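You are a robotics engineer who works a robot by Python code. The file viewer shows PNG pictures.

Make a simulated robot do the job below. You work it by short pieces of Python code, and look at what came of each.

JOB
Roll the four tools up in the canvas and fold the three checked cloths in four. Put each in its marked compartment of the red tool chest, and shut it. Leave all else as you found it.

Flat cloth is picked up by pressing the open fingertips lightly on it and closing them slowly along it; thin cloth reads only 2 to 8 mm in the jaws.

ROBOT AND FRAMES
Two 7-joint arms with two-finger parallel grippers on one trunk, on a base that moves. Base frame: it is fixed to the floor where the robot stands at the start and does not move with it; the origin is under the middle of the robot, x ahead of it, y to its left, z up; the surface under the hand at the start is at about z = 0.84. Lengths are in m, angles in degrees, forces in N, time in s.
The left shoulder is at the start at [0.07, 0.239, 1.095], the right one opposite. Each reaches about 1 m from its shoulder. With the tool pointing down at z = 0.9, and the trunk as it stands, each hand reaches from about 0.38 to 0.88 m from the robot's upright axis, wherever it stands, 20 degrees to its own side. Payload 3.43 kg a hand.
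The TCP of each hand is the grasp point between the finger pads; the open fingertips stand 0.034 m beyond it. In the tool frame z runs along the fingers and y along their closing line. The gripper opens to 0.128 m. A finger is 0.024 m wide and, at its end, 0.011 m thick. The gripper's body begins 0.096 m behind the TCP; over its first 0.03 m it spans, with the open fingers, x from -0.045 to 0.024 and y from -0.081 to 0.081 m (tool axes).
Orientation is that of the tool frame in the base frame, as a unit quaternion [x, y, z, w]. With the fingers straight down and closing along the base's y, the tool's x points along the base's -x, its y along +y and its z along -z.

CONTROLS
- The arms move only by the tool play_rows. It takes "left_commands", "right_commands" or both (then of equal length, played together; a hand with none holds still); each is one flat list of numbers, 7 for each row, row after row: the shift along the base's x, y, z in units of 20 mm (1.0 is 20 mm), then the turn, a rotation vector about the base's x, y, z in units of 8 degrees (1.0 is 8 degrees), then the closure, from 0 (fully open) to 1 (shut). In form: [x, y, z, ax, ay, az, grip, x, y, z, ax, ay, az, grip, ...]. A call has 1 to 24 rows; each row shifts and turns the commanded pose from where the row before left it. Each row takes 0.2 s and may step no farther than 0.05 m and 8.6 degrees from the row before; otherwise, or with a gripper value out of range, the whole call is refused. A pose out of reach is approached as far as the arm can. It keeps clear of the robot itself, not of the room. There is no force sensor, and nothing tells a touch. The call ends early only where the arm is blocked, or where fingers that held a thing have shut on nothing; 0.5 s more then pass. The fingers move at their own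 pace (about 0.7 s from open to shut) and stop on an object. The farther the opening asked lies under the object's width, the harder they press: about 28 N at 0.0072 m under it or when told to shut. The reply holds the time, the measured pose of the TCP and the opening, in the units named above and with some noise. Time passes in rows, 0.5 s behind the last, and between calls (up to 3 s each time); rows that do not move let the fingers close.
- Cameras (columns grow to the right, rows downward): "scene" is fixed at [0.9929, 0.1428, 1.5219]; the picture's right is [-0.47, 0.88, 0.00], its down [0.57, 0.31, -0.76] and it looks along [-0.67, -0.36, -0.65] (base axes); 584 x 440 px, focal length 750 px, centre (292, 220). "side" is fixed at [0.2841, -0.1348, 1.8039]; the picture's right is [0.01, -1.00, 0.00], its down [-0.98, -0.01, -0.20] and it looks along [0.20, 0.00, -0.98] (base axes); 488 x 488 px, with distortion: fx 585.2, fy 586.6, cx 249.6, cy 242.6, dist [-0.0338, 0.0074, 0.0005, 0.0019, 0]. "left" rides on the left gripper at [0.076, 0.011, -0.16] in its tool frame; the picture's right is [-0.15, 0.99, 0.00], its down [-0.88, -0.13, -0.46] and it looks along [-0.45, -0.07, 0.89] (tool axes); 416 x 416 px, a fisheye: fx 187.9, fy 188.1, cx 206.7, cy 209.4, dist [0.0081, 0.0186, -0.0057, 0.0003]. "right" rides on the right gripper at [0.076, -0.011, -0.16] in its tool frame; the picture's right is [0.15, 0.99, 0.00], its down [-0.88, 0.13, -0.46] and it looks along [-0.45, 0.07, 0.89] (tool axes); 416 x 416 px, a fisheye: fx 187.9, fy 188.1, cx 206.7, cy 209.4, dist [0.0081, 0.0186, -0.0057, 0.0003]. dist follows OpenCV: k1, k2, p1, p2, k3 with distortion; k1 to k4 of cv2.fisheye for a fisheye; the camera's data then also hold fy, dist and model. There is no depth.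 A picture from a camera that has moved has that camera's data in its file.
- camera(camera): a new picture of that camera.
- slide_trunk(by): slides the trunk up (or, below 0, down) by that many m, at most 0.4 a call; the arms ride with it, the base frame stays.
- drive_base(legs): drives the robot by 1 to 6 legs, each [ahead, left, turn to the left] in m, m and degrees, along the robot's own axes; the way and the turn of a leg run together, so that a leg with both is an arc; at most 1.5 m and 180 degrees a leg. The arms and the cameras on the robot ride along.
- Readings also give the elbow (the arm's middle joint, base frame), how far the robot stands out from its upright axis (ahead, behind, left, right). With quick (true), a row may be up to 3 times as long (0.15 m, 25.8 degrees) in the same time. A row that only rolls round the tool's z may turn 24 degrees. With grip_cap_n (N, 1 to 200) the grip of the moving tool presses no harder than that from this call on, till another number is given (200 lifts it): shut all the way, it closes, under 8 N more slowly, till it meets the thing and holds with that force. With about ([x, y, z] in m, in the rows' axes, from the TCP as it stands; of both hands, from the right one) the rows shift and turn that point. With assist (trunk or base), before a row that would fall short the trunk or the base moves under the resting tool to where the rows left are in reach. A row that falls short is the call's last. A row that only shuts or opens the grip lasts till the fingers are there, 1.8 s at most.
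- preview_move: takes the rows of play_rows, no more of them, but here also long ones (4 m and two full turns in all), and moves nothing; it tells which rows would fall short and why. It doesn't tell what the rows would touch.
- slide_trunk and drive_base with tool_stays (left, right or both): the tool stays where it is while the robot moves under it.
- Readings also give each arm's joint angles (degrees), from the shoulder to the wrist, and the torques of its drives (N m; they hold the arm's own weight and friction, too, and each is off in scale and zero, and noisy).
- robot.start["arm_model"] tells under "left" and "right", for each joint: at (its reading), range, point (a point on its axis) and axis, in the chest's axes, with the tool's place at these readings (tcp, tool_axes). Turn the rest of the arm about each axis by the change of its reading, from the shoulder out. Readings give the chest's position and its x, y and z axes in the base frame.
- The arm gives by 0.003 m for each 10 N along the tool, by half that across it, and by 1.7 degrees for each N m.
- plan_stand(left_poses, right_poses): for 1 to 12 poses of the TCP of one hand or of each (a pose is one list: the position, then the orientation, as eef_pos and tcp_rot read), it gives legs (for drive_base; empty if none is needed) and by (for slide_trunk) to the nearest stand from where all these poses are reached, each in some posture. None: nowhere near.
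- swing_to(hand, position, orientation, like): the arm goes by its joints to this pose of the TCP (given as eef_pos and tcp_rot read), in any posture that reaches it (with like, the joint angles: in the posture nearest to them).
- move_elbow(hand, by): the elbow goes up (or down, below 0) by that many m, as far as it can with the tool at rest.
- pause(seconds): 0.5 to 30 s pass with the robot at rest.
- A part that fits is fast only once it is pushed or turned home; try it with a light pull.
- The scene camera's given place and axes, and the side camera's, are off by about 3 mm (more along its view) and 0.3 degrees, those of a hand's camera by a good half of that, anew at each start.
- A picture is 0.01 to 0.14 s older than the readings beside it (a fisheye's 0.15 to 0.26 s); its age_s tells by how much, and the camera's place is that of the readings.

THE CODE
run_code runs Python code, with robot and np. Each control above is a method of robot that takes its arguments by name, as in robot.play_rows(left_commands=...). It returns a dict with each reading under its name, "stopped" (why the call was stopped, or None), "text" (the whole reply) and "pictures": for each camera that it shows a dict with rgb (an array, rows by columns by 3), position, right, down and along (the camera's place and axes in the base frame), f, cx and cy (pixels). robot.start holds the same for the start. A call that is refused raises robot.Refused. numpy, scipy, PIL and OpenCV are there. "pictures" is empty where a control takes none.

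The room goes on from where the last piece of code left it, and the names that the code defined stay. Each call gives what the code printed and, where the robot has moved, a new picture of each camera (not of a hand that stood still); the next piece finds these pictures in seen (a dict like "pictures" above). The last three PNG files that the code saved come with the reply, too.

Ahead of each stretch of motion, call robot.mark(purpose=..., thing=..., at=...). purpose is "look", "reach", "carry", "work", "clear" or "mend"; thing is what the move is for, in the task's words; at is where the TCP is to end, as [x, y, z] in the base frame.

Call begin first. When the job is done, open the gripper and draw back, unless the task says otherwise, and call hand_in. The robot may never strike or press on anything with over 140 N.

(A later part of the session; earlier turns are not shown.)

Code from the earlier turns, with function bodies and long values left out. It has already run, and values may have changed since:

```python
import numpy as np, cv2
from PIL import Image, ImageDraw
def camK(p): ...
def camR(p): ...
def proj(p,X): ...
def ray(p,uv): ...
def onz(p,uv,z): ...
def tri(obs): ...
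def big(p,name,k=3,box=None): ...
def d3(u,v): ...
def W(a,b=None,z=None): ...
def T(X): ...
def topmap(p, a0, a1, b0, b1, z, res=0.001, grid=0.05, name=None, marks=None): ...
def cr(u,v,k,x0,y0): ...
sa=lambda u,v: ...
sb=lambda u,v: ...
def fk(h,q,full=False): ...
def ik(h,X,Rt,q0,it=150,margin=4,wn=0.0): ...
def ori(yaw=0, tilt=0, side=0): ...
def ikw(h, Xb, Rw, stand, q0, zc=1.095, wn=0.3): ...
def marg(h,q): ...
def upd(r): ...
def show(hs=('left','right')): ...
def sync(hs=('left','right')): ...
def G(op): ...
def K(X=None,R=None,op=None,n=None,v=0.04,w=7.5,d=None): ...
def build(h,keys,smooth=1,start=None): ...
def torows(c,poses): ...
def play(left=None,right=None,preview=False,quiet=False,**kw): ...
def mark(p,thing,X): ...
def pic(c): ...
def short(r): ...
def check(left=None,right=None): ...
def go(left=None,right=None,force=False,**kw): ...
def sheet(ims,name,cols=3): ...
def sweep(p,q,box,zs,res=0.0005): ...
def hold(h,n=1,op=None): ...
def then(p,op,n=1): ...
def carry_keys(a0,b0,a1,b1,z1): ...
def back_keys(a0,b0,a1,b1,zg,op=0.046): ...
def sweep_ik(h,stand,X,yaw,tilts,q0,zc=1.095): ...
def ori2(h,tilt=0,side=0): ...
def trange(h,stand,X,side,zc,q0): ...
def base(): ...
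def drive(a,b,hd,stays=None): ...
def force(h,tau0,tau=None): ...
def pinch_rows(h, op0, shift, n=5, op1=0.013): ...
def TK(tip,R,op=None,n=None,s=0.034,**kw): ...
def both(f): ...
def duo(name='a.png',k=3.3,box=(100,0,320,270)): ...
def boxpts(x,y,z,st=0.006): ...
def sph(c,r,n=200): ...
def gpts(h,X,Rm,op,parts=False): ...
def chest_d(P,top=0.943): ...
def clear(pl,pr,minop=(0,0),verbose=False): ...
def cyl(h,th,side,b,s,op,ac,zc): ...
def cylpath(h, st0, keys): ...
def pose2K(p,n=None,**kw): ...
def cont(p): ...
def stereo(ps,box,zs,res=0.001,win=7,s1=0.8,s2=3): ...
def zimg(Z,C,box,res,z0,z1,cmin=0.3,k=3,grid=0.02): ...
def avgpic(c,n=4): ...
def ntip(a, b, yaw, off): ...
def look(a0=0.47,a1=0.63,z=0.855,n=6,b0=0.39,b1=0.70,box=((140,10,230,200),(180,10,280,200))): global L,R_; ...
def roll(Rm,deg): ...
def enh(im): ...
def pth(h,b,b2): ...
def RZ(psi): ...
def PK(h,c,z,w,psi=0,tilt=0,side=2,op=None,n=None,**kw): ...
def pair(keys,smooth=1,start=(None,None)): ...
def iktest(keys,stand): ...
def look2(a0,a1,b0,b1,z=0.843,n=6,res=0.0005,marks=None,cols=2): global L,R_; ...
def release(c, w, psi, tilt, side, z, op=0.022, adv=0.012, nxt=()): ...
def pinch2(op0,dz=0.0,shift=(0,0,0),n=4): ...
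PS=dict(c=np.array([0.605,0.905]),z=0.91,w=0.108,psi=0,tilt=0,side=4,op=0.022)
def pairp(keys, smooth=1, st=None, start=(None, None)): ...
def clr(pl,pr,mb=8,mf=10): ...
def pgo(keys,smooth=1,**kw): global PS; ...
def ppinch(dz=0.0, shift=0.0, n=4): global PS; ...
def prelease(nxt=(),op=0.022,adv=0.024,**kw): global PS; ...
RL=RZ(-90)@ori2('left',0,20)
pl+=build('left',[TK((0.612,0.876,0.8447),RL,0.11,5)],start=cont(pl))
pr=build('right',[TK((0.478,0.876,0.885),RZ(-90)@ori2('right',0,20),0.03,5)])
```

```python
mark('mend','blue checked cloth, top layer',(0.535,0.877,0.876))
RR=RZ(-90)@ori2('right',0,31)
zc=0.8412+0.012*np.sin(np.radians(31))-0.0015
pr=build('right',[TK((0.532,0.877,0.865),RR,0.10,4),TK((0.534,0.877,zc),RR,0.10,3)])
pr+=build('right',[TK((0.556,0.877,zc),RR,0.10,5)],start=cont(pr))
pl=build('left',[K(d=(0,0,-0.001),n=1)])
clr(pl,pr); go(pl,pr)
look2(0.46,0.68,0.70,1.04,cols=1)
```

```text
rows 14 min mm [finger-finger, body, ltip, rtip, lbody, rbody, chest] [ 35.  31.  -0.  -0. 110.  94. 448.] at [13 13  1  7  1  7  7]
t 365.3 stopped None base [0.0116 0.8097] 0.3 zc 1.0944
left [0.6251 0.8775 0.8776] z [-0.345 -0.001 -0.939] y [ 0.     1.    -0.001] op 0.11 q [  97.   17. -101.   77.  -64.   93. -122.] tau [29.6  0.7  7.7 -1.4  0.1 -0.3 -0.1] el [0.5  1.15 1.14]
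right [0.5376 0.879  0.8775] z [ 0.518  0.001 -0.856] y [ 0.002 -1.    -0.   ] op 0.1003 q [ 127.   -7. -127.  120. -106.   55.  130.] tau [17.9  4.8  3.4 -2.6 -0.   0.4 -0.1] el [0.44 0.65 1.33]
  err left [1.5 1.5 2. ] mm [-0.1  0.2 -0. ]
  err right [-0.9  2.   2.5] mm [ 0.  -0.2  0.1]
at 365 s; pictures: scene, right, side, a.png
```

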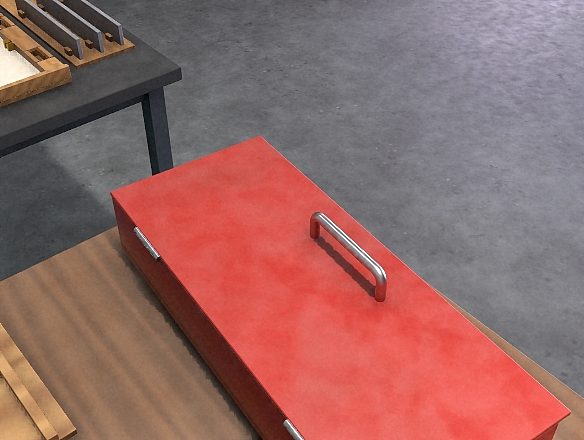

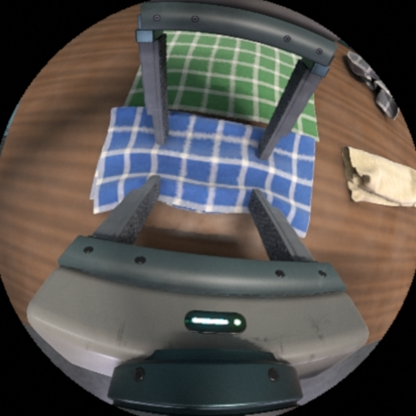

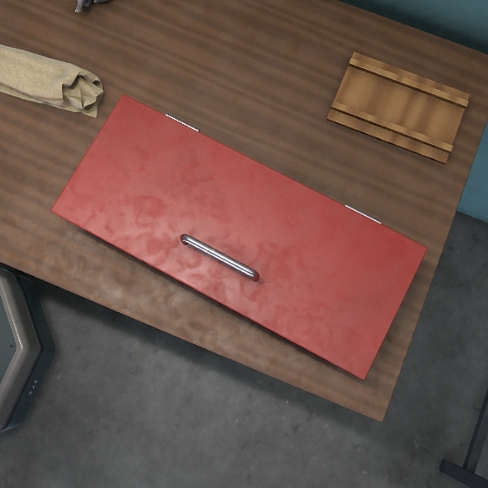

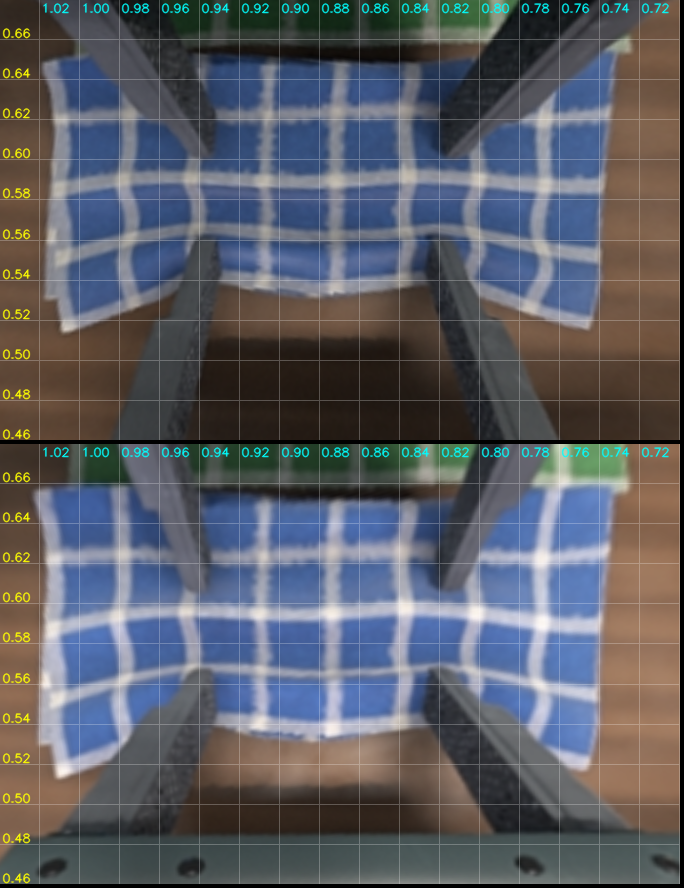

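```python
mark('mend','blue checked cloth',(0.582,0.877,0.877))
pr=build('right',[TK((0.533,0.877,zc),RR,0.10,4)])
go(None,pr,quiet=True)
PS=dict(c=np.array([0.582,0.876]),z=0.856,w=0.0445,psi=-90,tilt=0,side=19.5,op=0.056)
pl=build('left',[TK((0.614,0.876,0.862),RL,0.11,2),PK('left',n=3,**PS)])
pr=build('right',[TK((0.532,0.877,0.86),RR,0.10,2),PK('right',n=3,**PS)])
(a,b),st=pairp([dict(z=0.8437,n=2)],start=(cont(pl),cont(pr)))
pl+=a; pr+=b; clr(pl,pr); go(pl,pr); PS=st
ppinch(n=7)
L,R_=duo('a.png')
```

```text
rows 9 min mm [finger-finger, body, ltip, rtip, lbody, rbody, chest] [ 58.  18.  -0.  -0. 111.  98. 448.] at [0 5 8 8 8 0 0]
t 369.0 stopped None base [0.0116 0.8097] 0.3 zc 1.0948
left [0.6392 0.8773 0.8777] z [-0.335 -0.001 -0.942] y [-0.002  1.    -0.001] op 0.0564 q [  97.   16. -101.   74.  -65.   94. -124.] tau [29.7 -0.3  8.6 -1.1  0.2 -0.2 -0.2] el [0.5  1.14 1.14]
right [0.5267 0.8781 0.8783] z [ 0.33  -0.002 -0.944] y [-0.    -1.     0.002] op 0.0557 q [ 125.   -3. -125.  116.  -90.   51.  113.] tau [18.6  2.9  5.4 -2.4  0.2  0.1  0. ] el [0.44 0.62 1.33]
  err left [1.3 1.3 2. ] mm [-0.   0.1  0.1]
  err right [0.5 2.1 2.6] mm [-0.1  0.2 -0. ]
t 372.2 stopped None base [0.0116 0.8097] 0.3 zc 1.0946
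left [0.639  0.8775 0.8776] z [-0.333 -0.003 -0.943] y [-0.003  1.    -0.002] op 0.0108 q [  97.   16. -101.   74.  -65.   94. -124.] tau [29.4 -1.   6.5  0.  -0.1 -0.6 -0.1] el [0.5  1.14 1.14]
right [0.5269 0.879  0.8783] z [ 0.33  -0.004 -0.944] y [-0.    -1.     0.004] op 0.0108 q [ 125.   -3. -125.  115.  -90.   52.  113.] tau [19.1  3.2  4.7 -2.3  0.2  0.3 -0. ] el [0.44 0.62 1.32]
  err left [1.2 1.5 1.9] mm [-0.1 -0.1  0.2]
  err right [0.7 3.  2.6] mm [-0.2  0.2 -0. ]
at 372 s; pictures: scene, right, left, side, a.png
```

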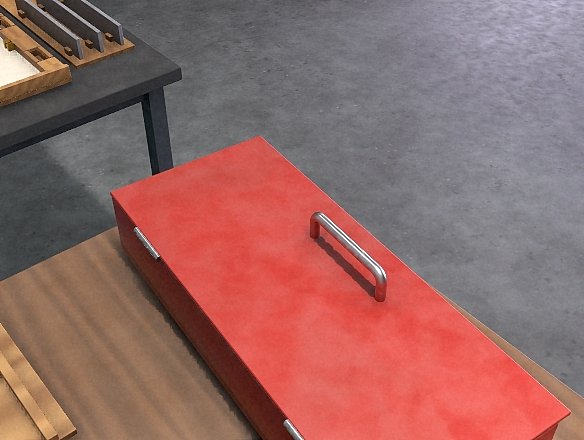

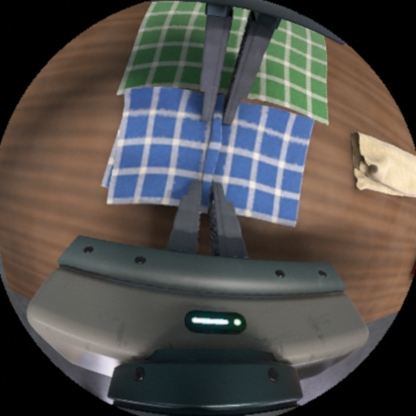

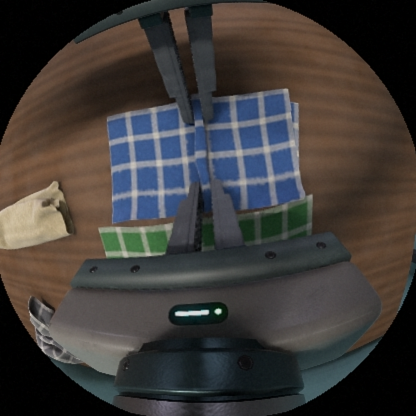

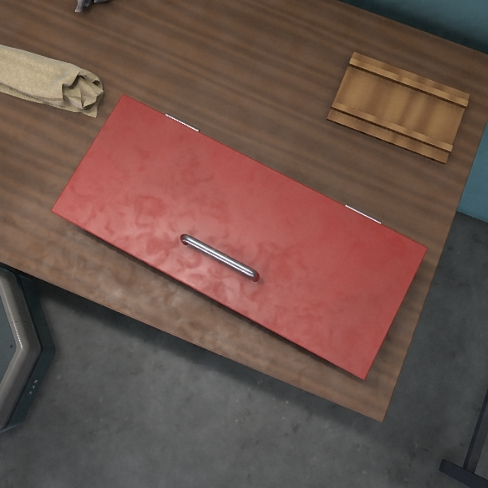

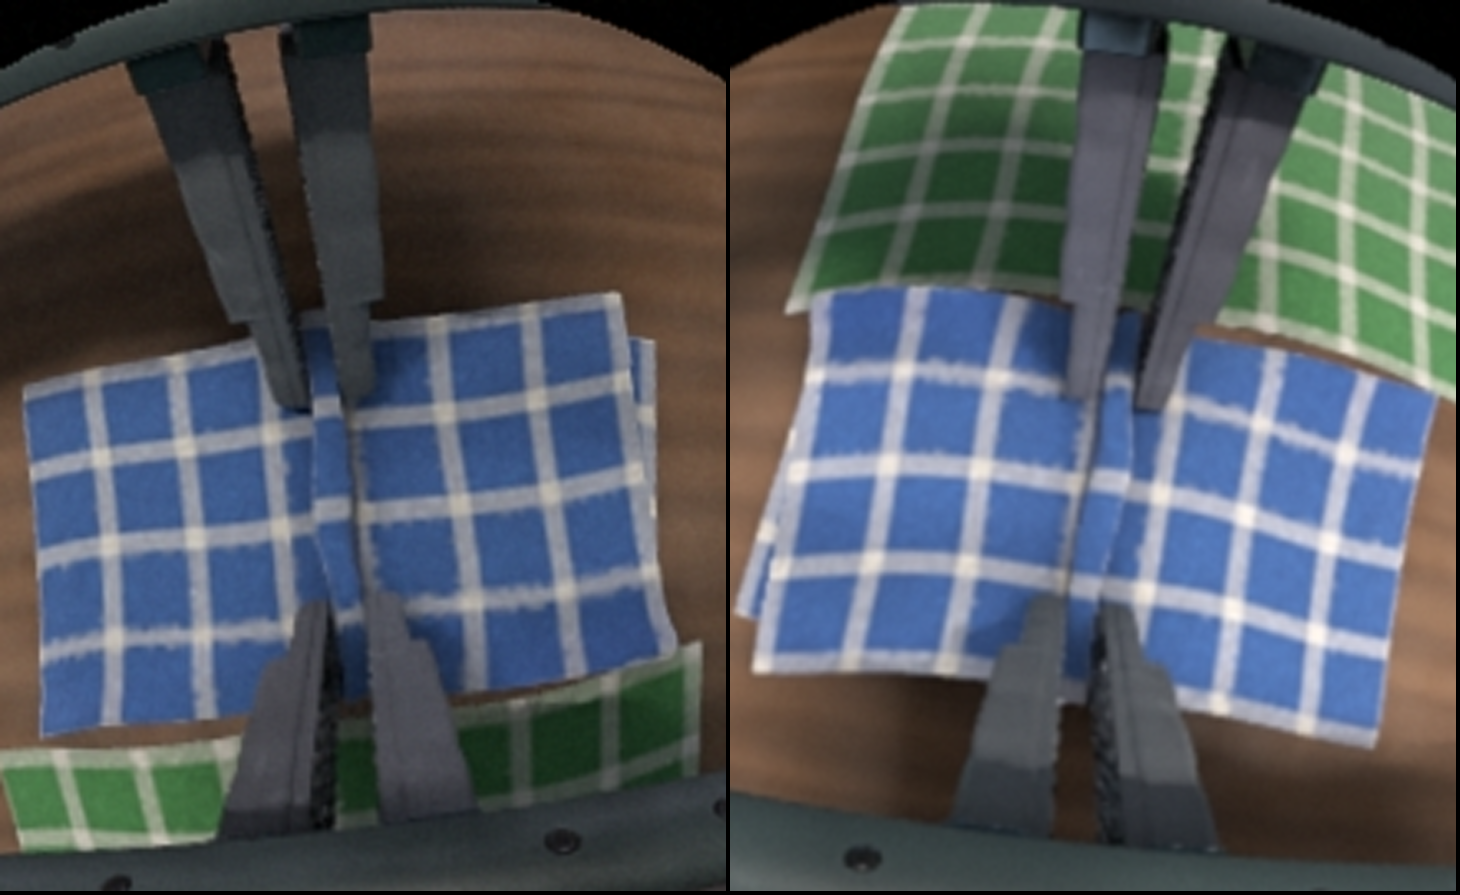

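```python
mark('work','blue checked cloth, second fold',(0.53,0.52,0.886))
pgo([dict(c=(0.578,0.876),z=0.90,n=4)])
L,R_=duo('a.png')
```

```text
rows 5 min mm [finger-finger, body, ltip, rtip, lbody, rbody, chest] [ 66.  18.   7.   7. 118. 118. 450.] at [3 0 0 0 0 0 0]
t 373.7 stopped None base [0.0116 0.8097] 0.3 zc 1.094
left [0.6352 0.878  0.9325] z [-0.333 -0.003 -0.943] y [-0.003  1.    -0.002] op 0.0106 q [ 101.   16. -100.   74.  -62.   97. -122.] tau [32.2  2.4  9.4 -2.8  0.2 -0.2 -0.2] el [0.5  1.14 1.17]
right [0.5226 0.8778 0.9334] z [ 0.33  -0.006 -0.944] y [-0.003 -1.     0.006] op 0.0101 q [ 130.   -0. -121.  115.  -82.   54.  107.] tau [20.6  4.6  6.5 -3.6  0.2  0.2 -0. ] el [0.42 0.61 1.36]
  err left [1.3 2.  0.5] mm [-0.1 -0.1  0.2]
  err right [0.5 1.8 1.4] mm [-0.3  0.2 -0.2]
at 374 s; pictures: scene, right, left, side, a.png
```

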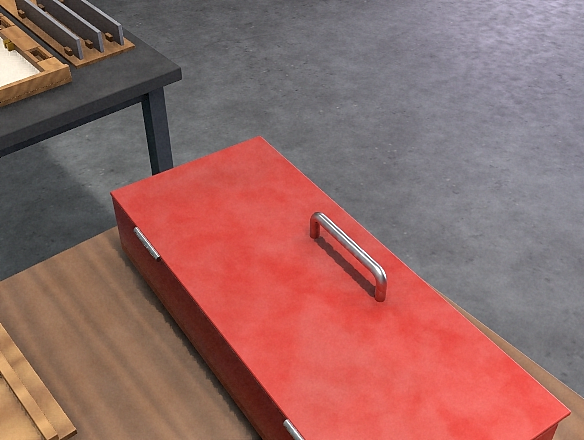

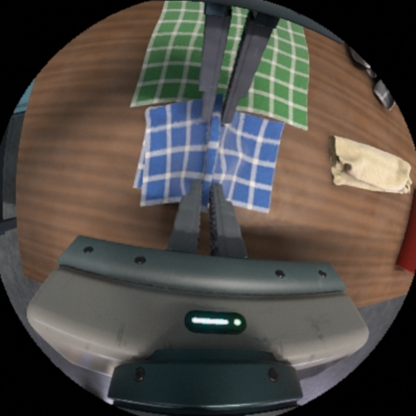

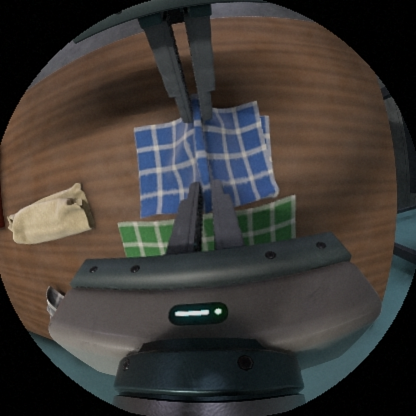

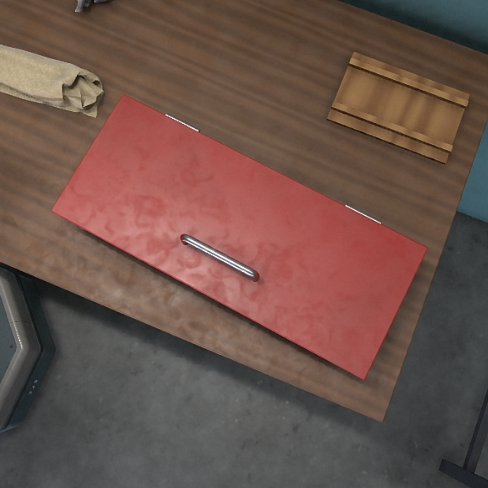

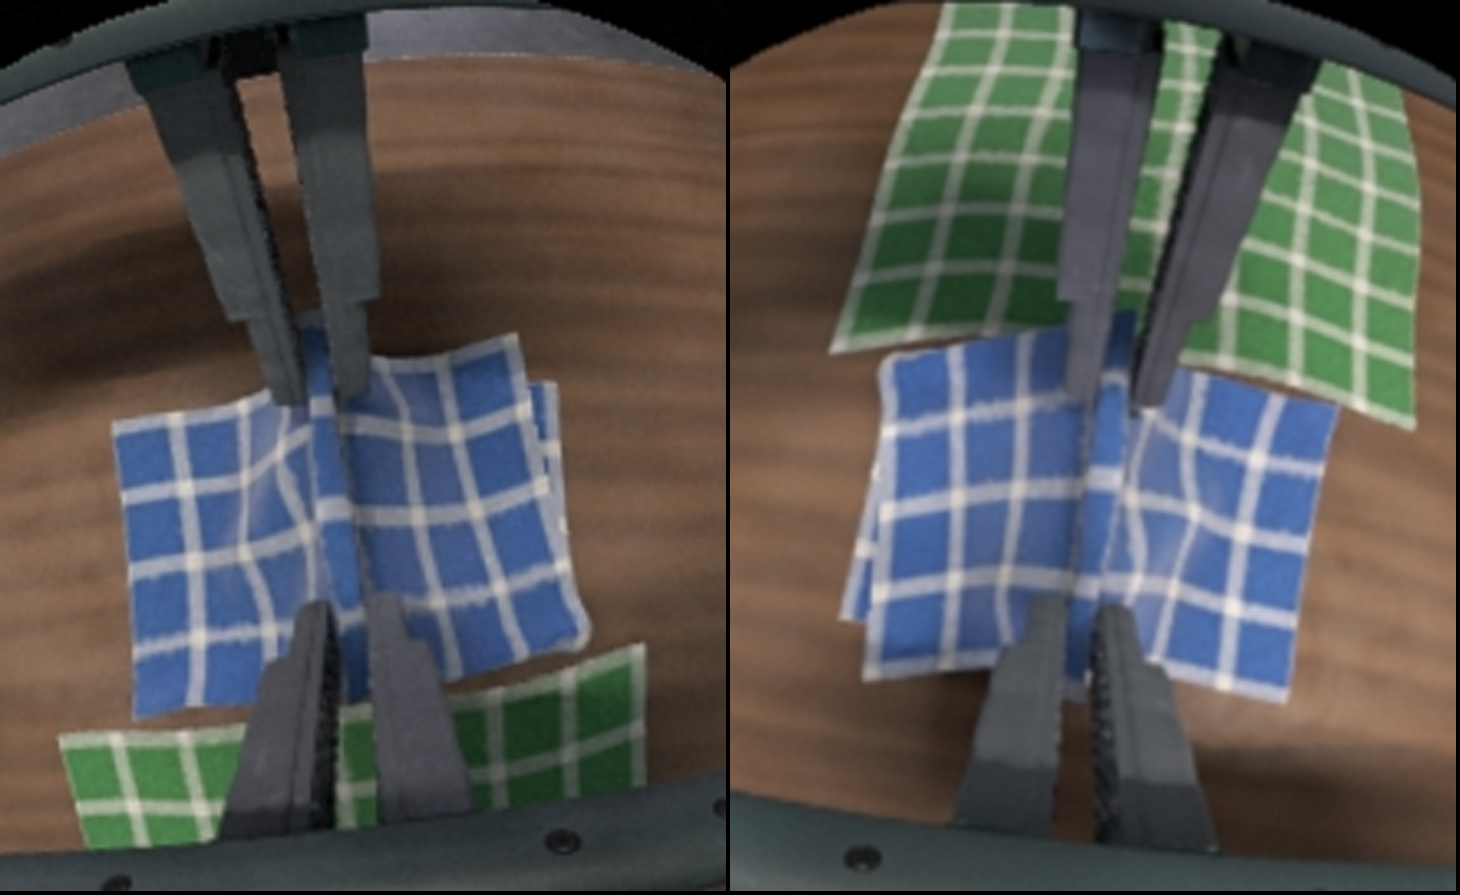

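```python
keys=[dict(c=(0.56,0.84),z=0.982,psi=-72,n=4),dict(c=(0.50,0.70),psi=-35,tilt=-5,n=6),dict(c=(0.38,0.54),psi=0,tilt=-14,n=7),dict(c=(0.372,0.53),n=2),dict(c=(0.394,0.53),z=0.961,tilt=-16,n=2),dict(c=(0.518,0.53),z=0.86,tilt=-25,n=7)]
(pl,pr),st=pairp(keys); clr(pl,pr); print(check(pl,pr))
```

```text
rows 29 min mm [finger-finger, body, ltip, rtip, lbody, rbody, chest] [66. 17. 12. 12. 92. 92. 60.] at [ 4  9 28 28 28 28 28]
True
at 374 s; pictures: scene, side
```

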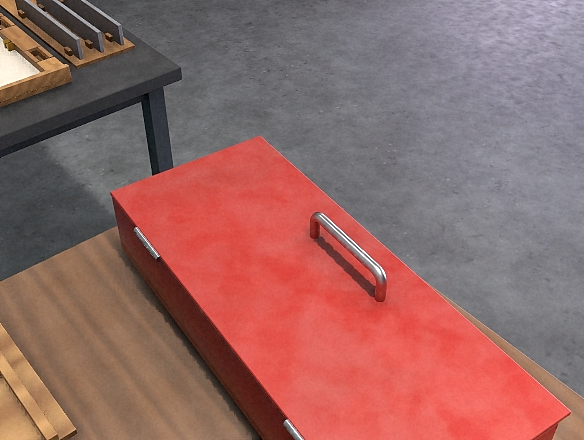

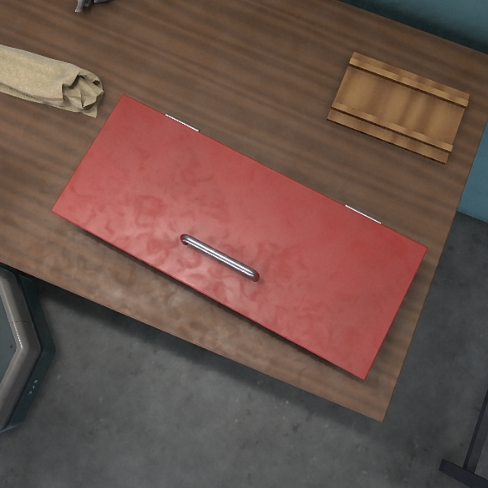

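```python
pgo(keys,cuts=[19,29])
look2(0.34,0.62,0.41,0.65,z=0.845)
```

```text
rows 29 min mm [finger-finger, body, ltip, rtip, lbody, rbody, chest] [66. 17. 12. 12. 92. 92. 60.] at [ 4  9 28 28 28 28 28]
t 381.7 stopped None base [0.0116 0.8097] 0.3 zc 1.0949
left [0.5318 0.5876 0.8895] z [-0.398 -0.336 -0.854] y [-0.906 -0.003  0.423] op 0.0036 q [ 102.   -6. -109.   72.  -40.   65.  -23.] tau [29.1  4.6  8.5 -2.   0.4 -0.3 -0.1] el [0.5  0.98 1.17]
right [0.5317 0.4765 0.8905] z [-0.395  0.332 -0.857] y [ 0.909  0.006 -0.417] op 0.0091 q [ 109.   57. -118.   96.  -51.   86.  -55.] tau [20.2 -6.1  9.4 -1.   0.6  0.3  0. ] el [0.33 0.23 1.17]
  err left [0.3 1.8 0.5] mm [-0.   0.   0.2]
  err right [0.2 2.3 1.5] mm [ 0.  -0.4  0.3]
at 382 s; pictures: scene, right, left, side, a.png
```

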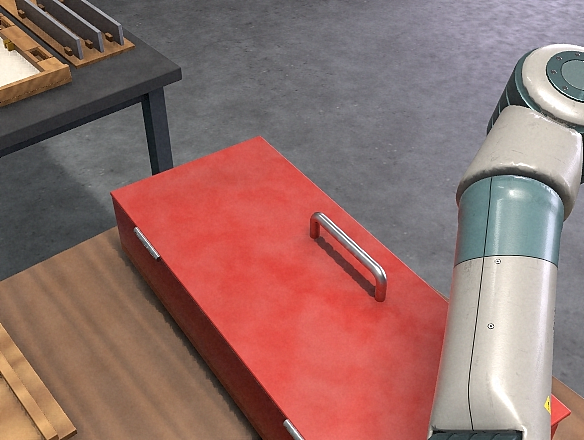

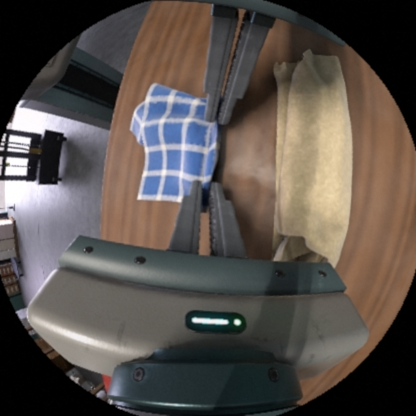

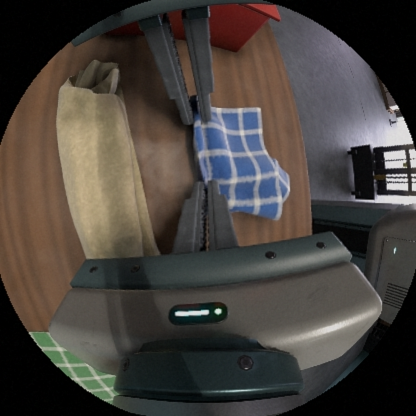

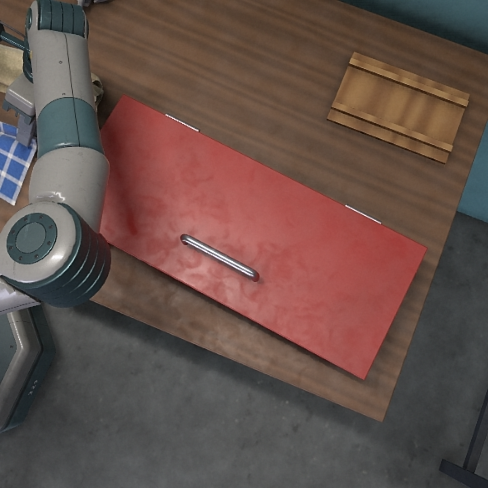

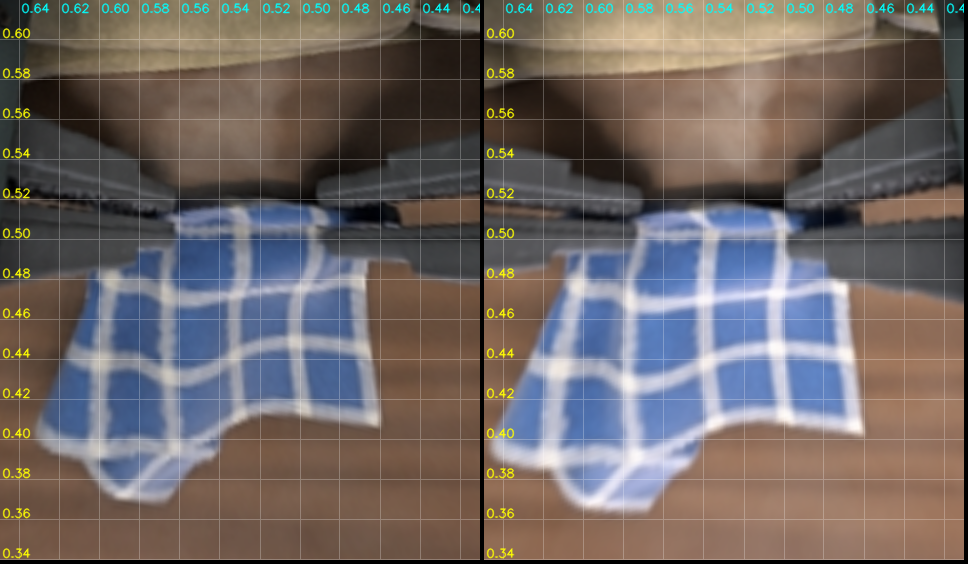

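```python
sd=avgpic('side',6)
sheet([cv2.resize(L['rgb'][85:235,170:310],None,fx=6,fy=6,interpolation=cv2.INTER_CUBIC),cv2.resize(R_['rgb'][70:220,110:250],None,fx=6,fy=6,interpolation=cv2.INTER_CUBIC)],'a.png',2)
box=(0.35,0.54,0.44,0.65)
R2=dict(R_); R2['position']=np.array(R_['position'])+W(0.003,0,0)
Z,C=stereo([L,R2],box,np.arange(0.83,0.90,0.001),res=0.001,win=6,s1=0.7,s2=3)
Image.fromarray(zimg(Z,C,box,0.001,0.836,0.89,cmin=0.3,k=4)).save('b.png')
```

```text
at 382 s; pictures: a.png, b.png
```

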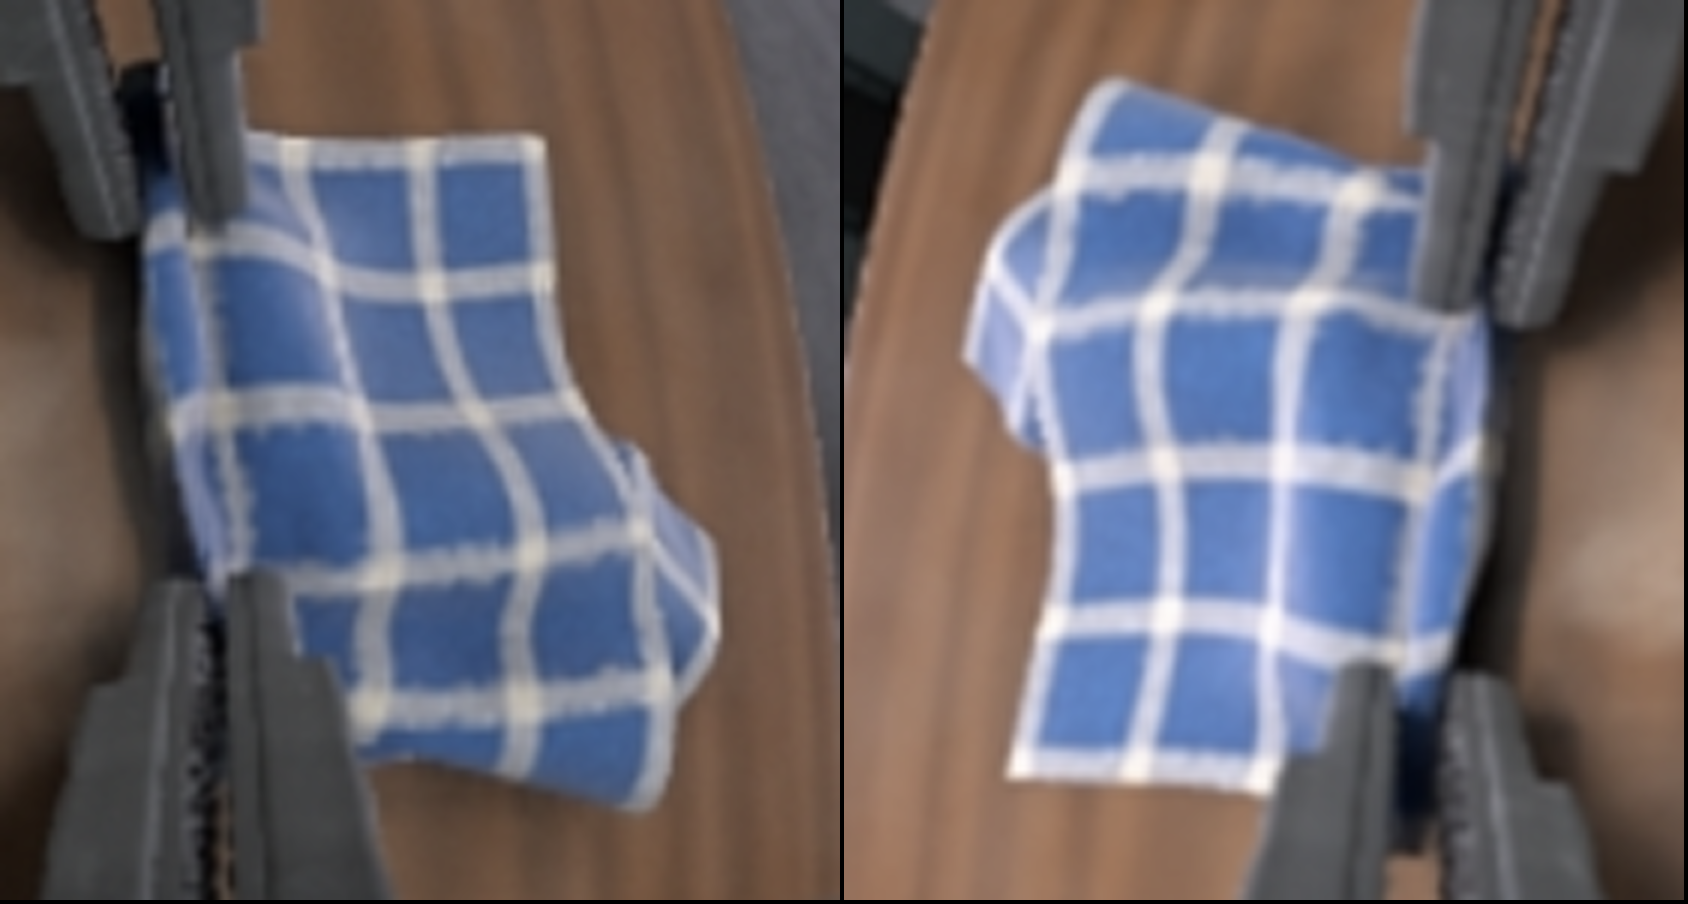

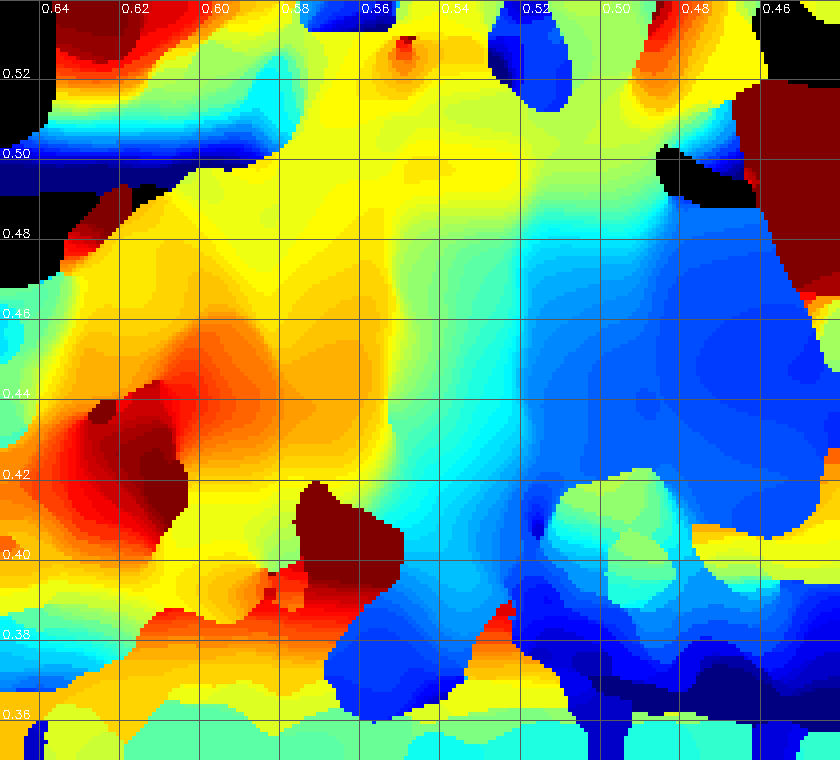

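```python
def t2(pl_,pr_,o=((170,85),(110,70)),k=6,off=844):
    ul=(o[0][0]+(pl_[0]+.5)/k-.5,o[0][1]+(pl_[1]+.5)/k-.5); ur=(o[1][0]+(pr_[0]-off+.5)/k-.5,o[1][1]+(pr_[1]+.5)/k-.5)
    X,e=tri([(L,ul),(R2,ur)]); return T(X).round(4),e[0]
for n,a,b in [('A1',(640,803),(1115,84)),('e1',(655,688),(1075,175)),('e2',(640,527),(1040,328)),('e3',(575,402),(1062,483)),('e4',(540,275),(1052,622)),('C1',(540,143),(1012,773)),
  ('x11',(523,697),(1208,175)),('x12',(372,707),(1362,195)),('f1',(512,772),(1225,122)),('x21',(530,548),(1155,305)),('x22',(380,570),(1300,300)),('bunch',(715,620),(995,255)),('b2',(712,545),(965,358))]:
    print(n,*t2(a,b))
```

```text
A1 [0.4337 0.6206 0.8777] 0.0009
e1 [0.4304 0.5965 0.8808] 0.0003
e2 [0.4244 0.5627 0.8752] 0.0003
e3 [0.4199 0.5317 0.8542] 0.0001
e4 [0.4193 0.4993 0.8491] 0.0006
C1 [0.4072 0.4614 0.8442] 0.0003
x11 [0.4633 0.5937 0.8773] 0.0
x12 [0.4926 0.5916 0.8668] 0.0009
f1 [0.4625 0.609  0.8722] 0.0013
x21 [0.4568 0.565  0.8771] 0.0003
x22 [0.4886 0.566  0.8729] 0.0009
bunch [0.398  0.5854 0.8691] 0.0001
b2 [0.3691 0.5679 0.8446] 0.0004
at 382 s; pictures: none, as the robot has not moved
```

```python
mark('mend','blue checked cloth',(0.445,0.62,0.96))
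a,st=pairp([dict(op=0.026,n=3)],smooth=0)
b,st=pairp([dict(c=(0.535,0.53),z=0.885,n=2)],st=st,start=(cont(a[0]),cont(a[1])))
pl,pr=a[0]+b[0],a[1]+b[1]
pl+=build('left',[TK((0.52,0.61,0.92),ori(112,-15,-14),0.03,4),TK((0.448,0.62,0.925),ori(180,0,-4),0.036,9)],start=cont(pl))
pr+=build('right',[TK((0.51,0.45,0.92),ori2('right',-15,17),0.03,3),TK((0.46,0.43,0.94),ori2('right',0,12),0.03,4)],start=cont(pr))
clr(pl,pr); go(pl,pr)
look2(0.34,0.58,0.43,0.67,z=0.872)
sheet([cv2.resize(L['rgb'][60:260,110:310],None,fx=4,fy=4,interpolation=cv2.INTER_CUBIC),cv2.resize(R_['rgb'][20:220,110:310],None,fx=4,fy=4,interpolation=cv2.INTER_CUBIC)],'b.png',2)
```

```text
rows 20 min mm [finger-finger, body, ltip, rtip, lbody, rbody, chest] [66. 18.  6.  6. 92. 92. 60.] at [3 5 2 2 0 0 0]
t 391.3 stopped None base [0.0116 0.8097] 0.3 zc 1.0944
left [0.4495 0.6242 0.9597] z [-0.001 -0.067 -0.998] y [ 0.003 -0.998  0.067] op 0.0346 q [ 137.  -15. -122.   98.  -36.   48.   79.] tau [20.5 11.5  5.4 -6.8  0.  -0.1  0. ] el [0.37 0.92 1.38]
right [0.4605 0.4248 0.974 ] z [-0.003  0.21  -0.978] y [ 1.     0.005 -0.002] op 0.0295 q [ 128.   76. -114.  122.  -68.   88.  -45.] tau [ 13.3 -11.9   8.8  -1.2   0.4   0.    0. ] el [0.2  0.17 1.16]
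  err left [1.5 1.9 0.8] mm [0.1 0.1 0.2]
  err right [0.5 1.9 0.7] mm [0.1 0.1 0.3]
at 391 s; pictures: scene, right, left, side, a.png, b.png
```

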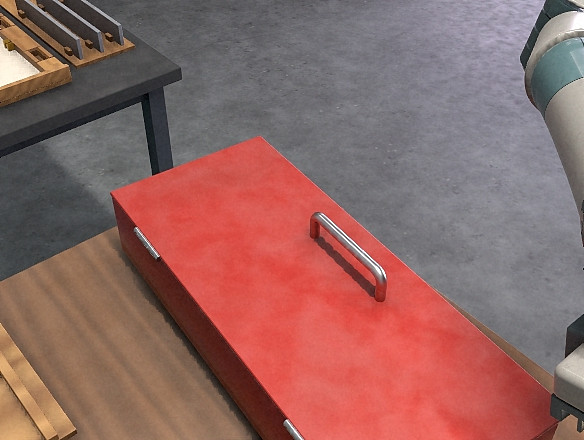

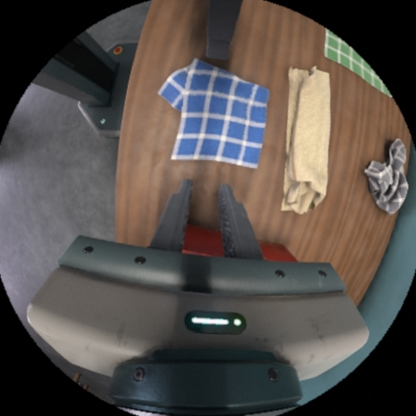

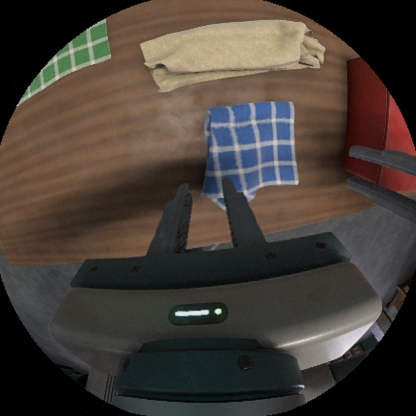

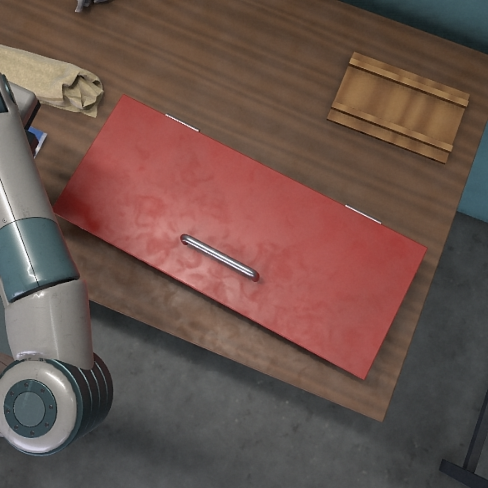

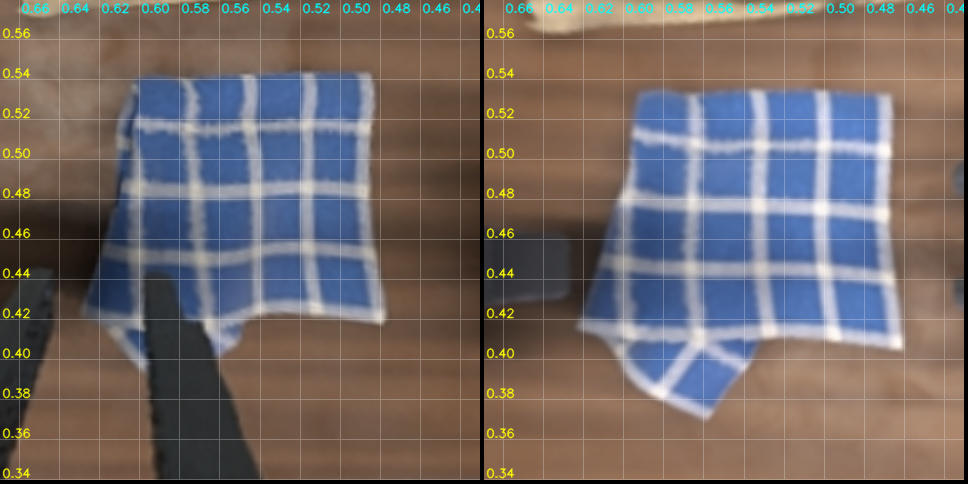

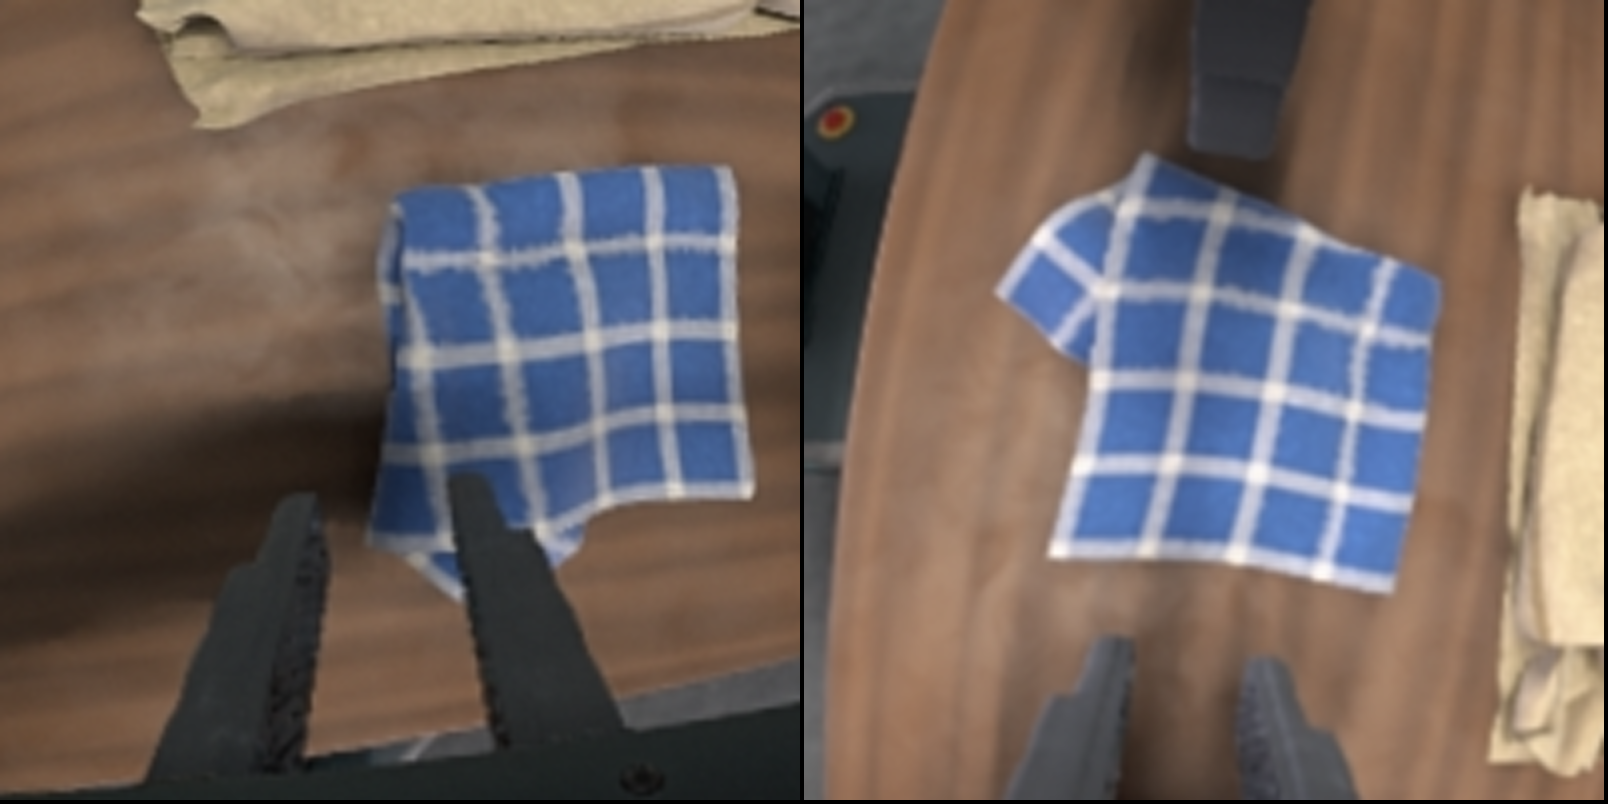

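```python
R2=R_
o=((110,60),(110,20))
for n,a,b in [('A1',(370,541),(1148,155)),('x11',(435,450),(1224,208)),('e1',(446,543),(1128,208)),('x21',(525,444),(1203,295)),('e2',(545,530),(1105,290)),('C1',(752,493),(1050,555)),('M',(730,170),(1392,590)),('x12',(420,355),(1305,235))]:
    print(n,*t2(a,b,o,4,804))
```

```text
A1 [0.4172 0.6285 0.8596] 0.0014
x11 [0.4511 0.6015 0.8723] 0.0024
e1 [0.4139 0.6005 0.8645] 0.0011
x21 [0.4475 0.5676 0.8643] 0.0011
e2 [0.4125 0.5633 0.8661] 0.0024
C1 [0.4035 0.4596 0.8389] 0.0029
M [0.5432 0.4676 0.8401] 0.0011
x12 [0.4832 0.6013 0.862 ] 0.0022
at 391 s; pictures: none, as the robot has not moved
```

```python
mark('mend','blue checked cloth',(0.432,0.63,0.885))
RL=ori(180,0,-18)
pl=build('left',[TK((0.431,0.627,0.885),RL,0.034,3),TK((0.431,0.623,0.852),RL,0.034,3)])
clr(pl,None); go(pl,None,quiet=True)
go(pinch_rows('left',0.034,(0,-0.011,0.0036),n=4),None)
L,R_=duo('a.png')
```

```text
rows 7 min mm [finger-finger, body, ltip, rtip, lbody, rbody, chest] [149.  80.   3.  98. 112. 218.  63.] at [0 0 6 0 6 0 0]
t 394.5 stopped None base [0.0116 0.8097] 0.3 zc 1.0944
left [0.4323 0.6244 0.8885] z [-0.003 -0.305 -0.952] y [ 0.004 -0.952  0.305] op 0.0029 q [ 134.  -14. -129.  111.  -43.   20.   84.] tau [20.3  9.4  5.5 -5.   0.1 -0.4 -0. ] el [0.39 0.92 1.37]
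  err left [1.3 1.9 0.6] mm [0.3 0.2 0.1]
at 395 s; pictures: scene, left, side, a.png
```

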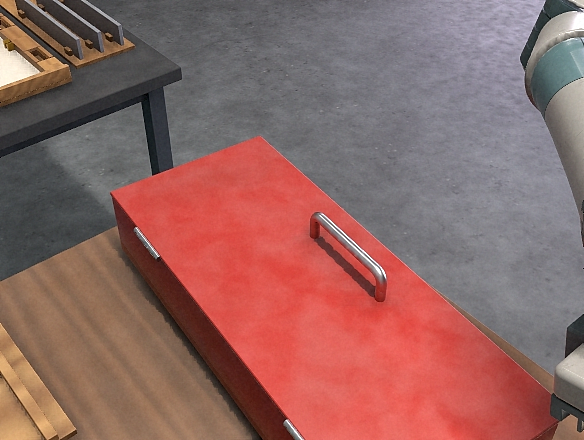

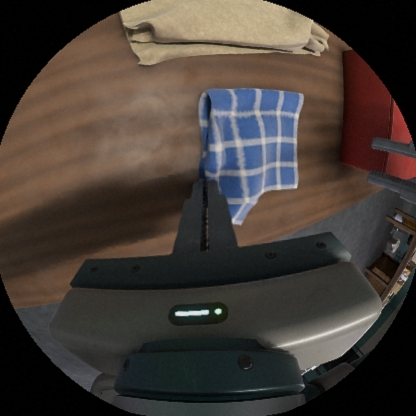

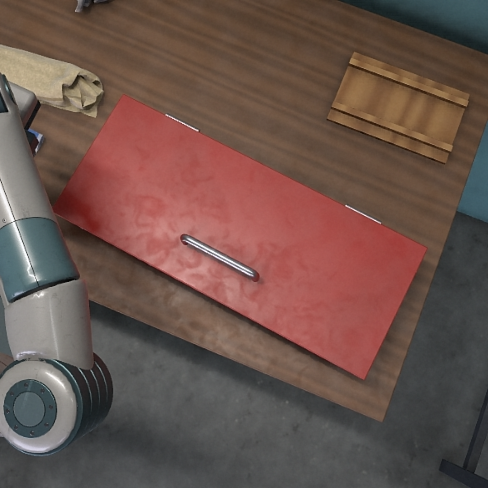

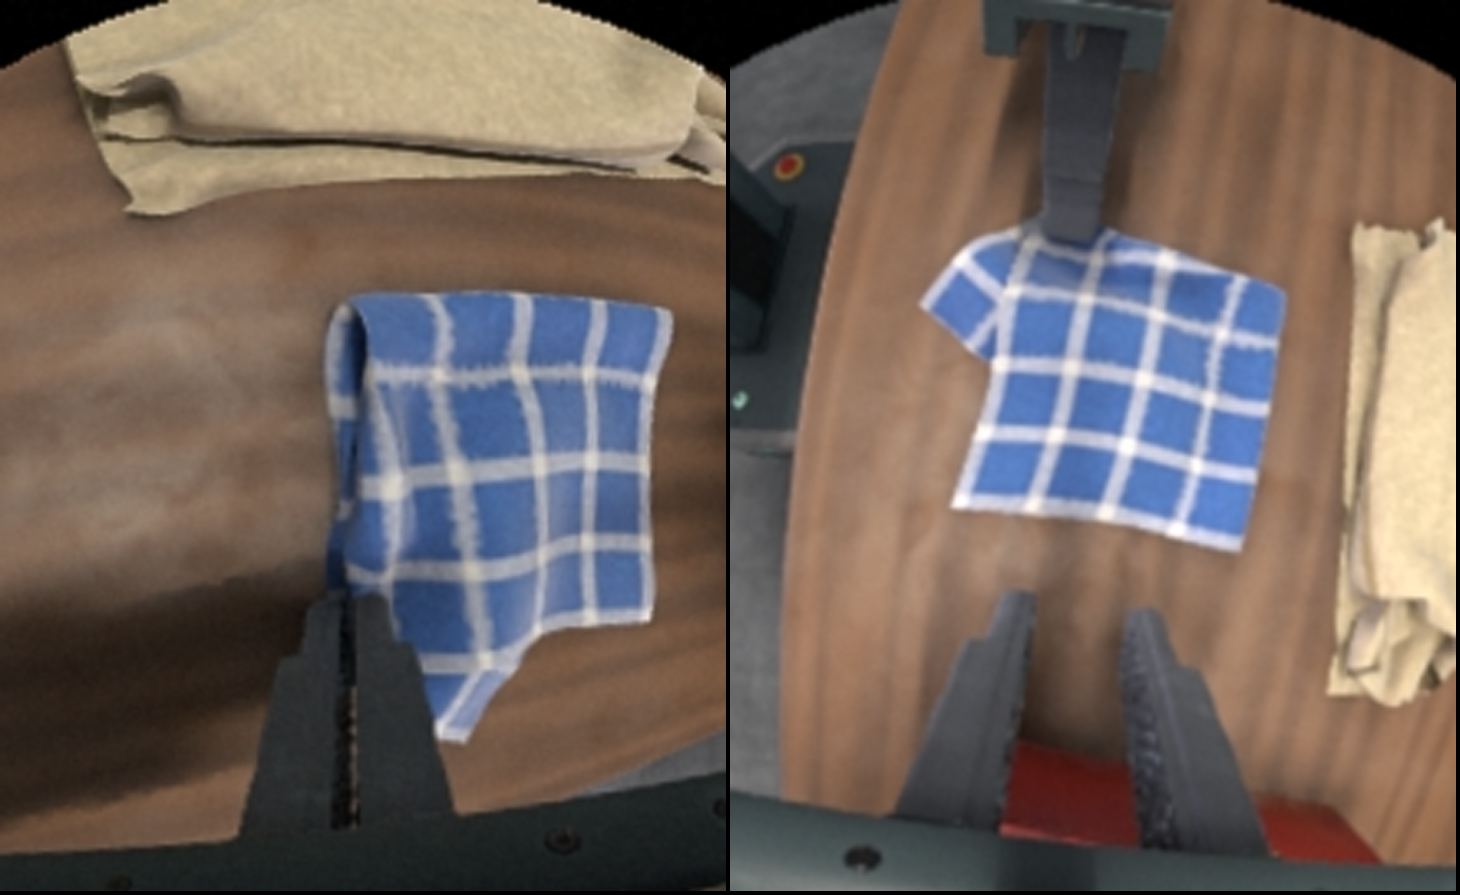

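```python
mark('mend','blue checked cloth',(0.53,0.80,0.98))
pl=build('left',[TK((0.47,0.635,0.945),ori(160,0,-12),None,4),TK((0.53,0.80,0.955),ori(105,0,-8),None,8)])
pr=build('right',[K(n=4),TK((0.46,0.52,0.94),ori2('right',0,6),0.03,6)])
clr(pl,pr); go(pl,pr)
look2(0.32,0.62,0.48,0.86,z=0.85)
sheet([cv2.resize(L['rgb'][0:240,90:330],None,fx=3.5,fy=3.5,interpolation=cv2.INTER_CUBIC),cv2.resize(R_['rgb'][0:240,90:330],None,fx=3.5,fy=3.5,interpolation=cv2.INTER_CUBIC)],'b.png',2)
```

```text
rows 13 min mm [finger-finger, body, ltip, rtip, lbody, rbody, chest] [171. 103.  23.  98. 128. 218.  63.] at [0 4 0 0 0 0 0]
t 397.6 stopped None base [0.0116 0.8097] 0.3 zc 1.0952
left [0.5315 0.8063 0.9895] z [ 0.003 -0.137 -0.991] y [-0.966 -0.257  0.033] op 0.0029 q [ 125.   17. -114.  108.  -59.   62.    3.] tau [24.4  1.6  8.  -4.9 -0.  -0.3 -0.1] el [0.43 1.15 1.33]
right [0.4596 0.5183 0.9747] z [ 0.005  0.107 -0.994] y [1.    0.002 0.005] op 0.0295 q [ 126.   62. -113.  129.  -69.   82.  -28.] tau [15.5 -8.6  8.1 -2.4  0.3  0.1 -0. ] el [0.27 0.21 1.22]
  err left [1.5 1.6 0.8] mm [ 0.1 -0.2  0. ]
  err right [-0.4  1.9  0.9] mm [ 0.2 -0.3  0.1]
at 398 s; pictures: scene, right, left, side, a.png, b.png
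```

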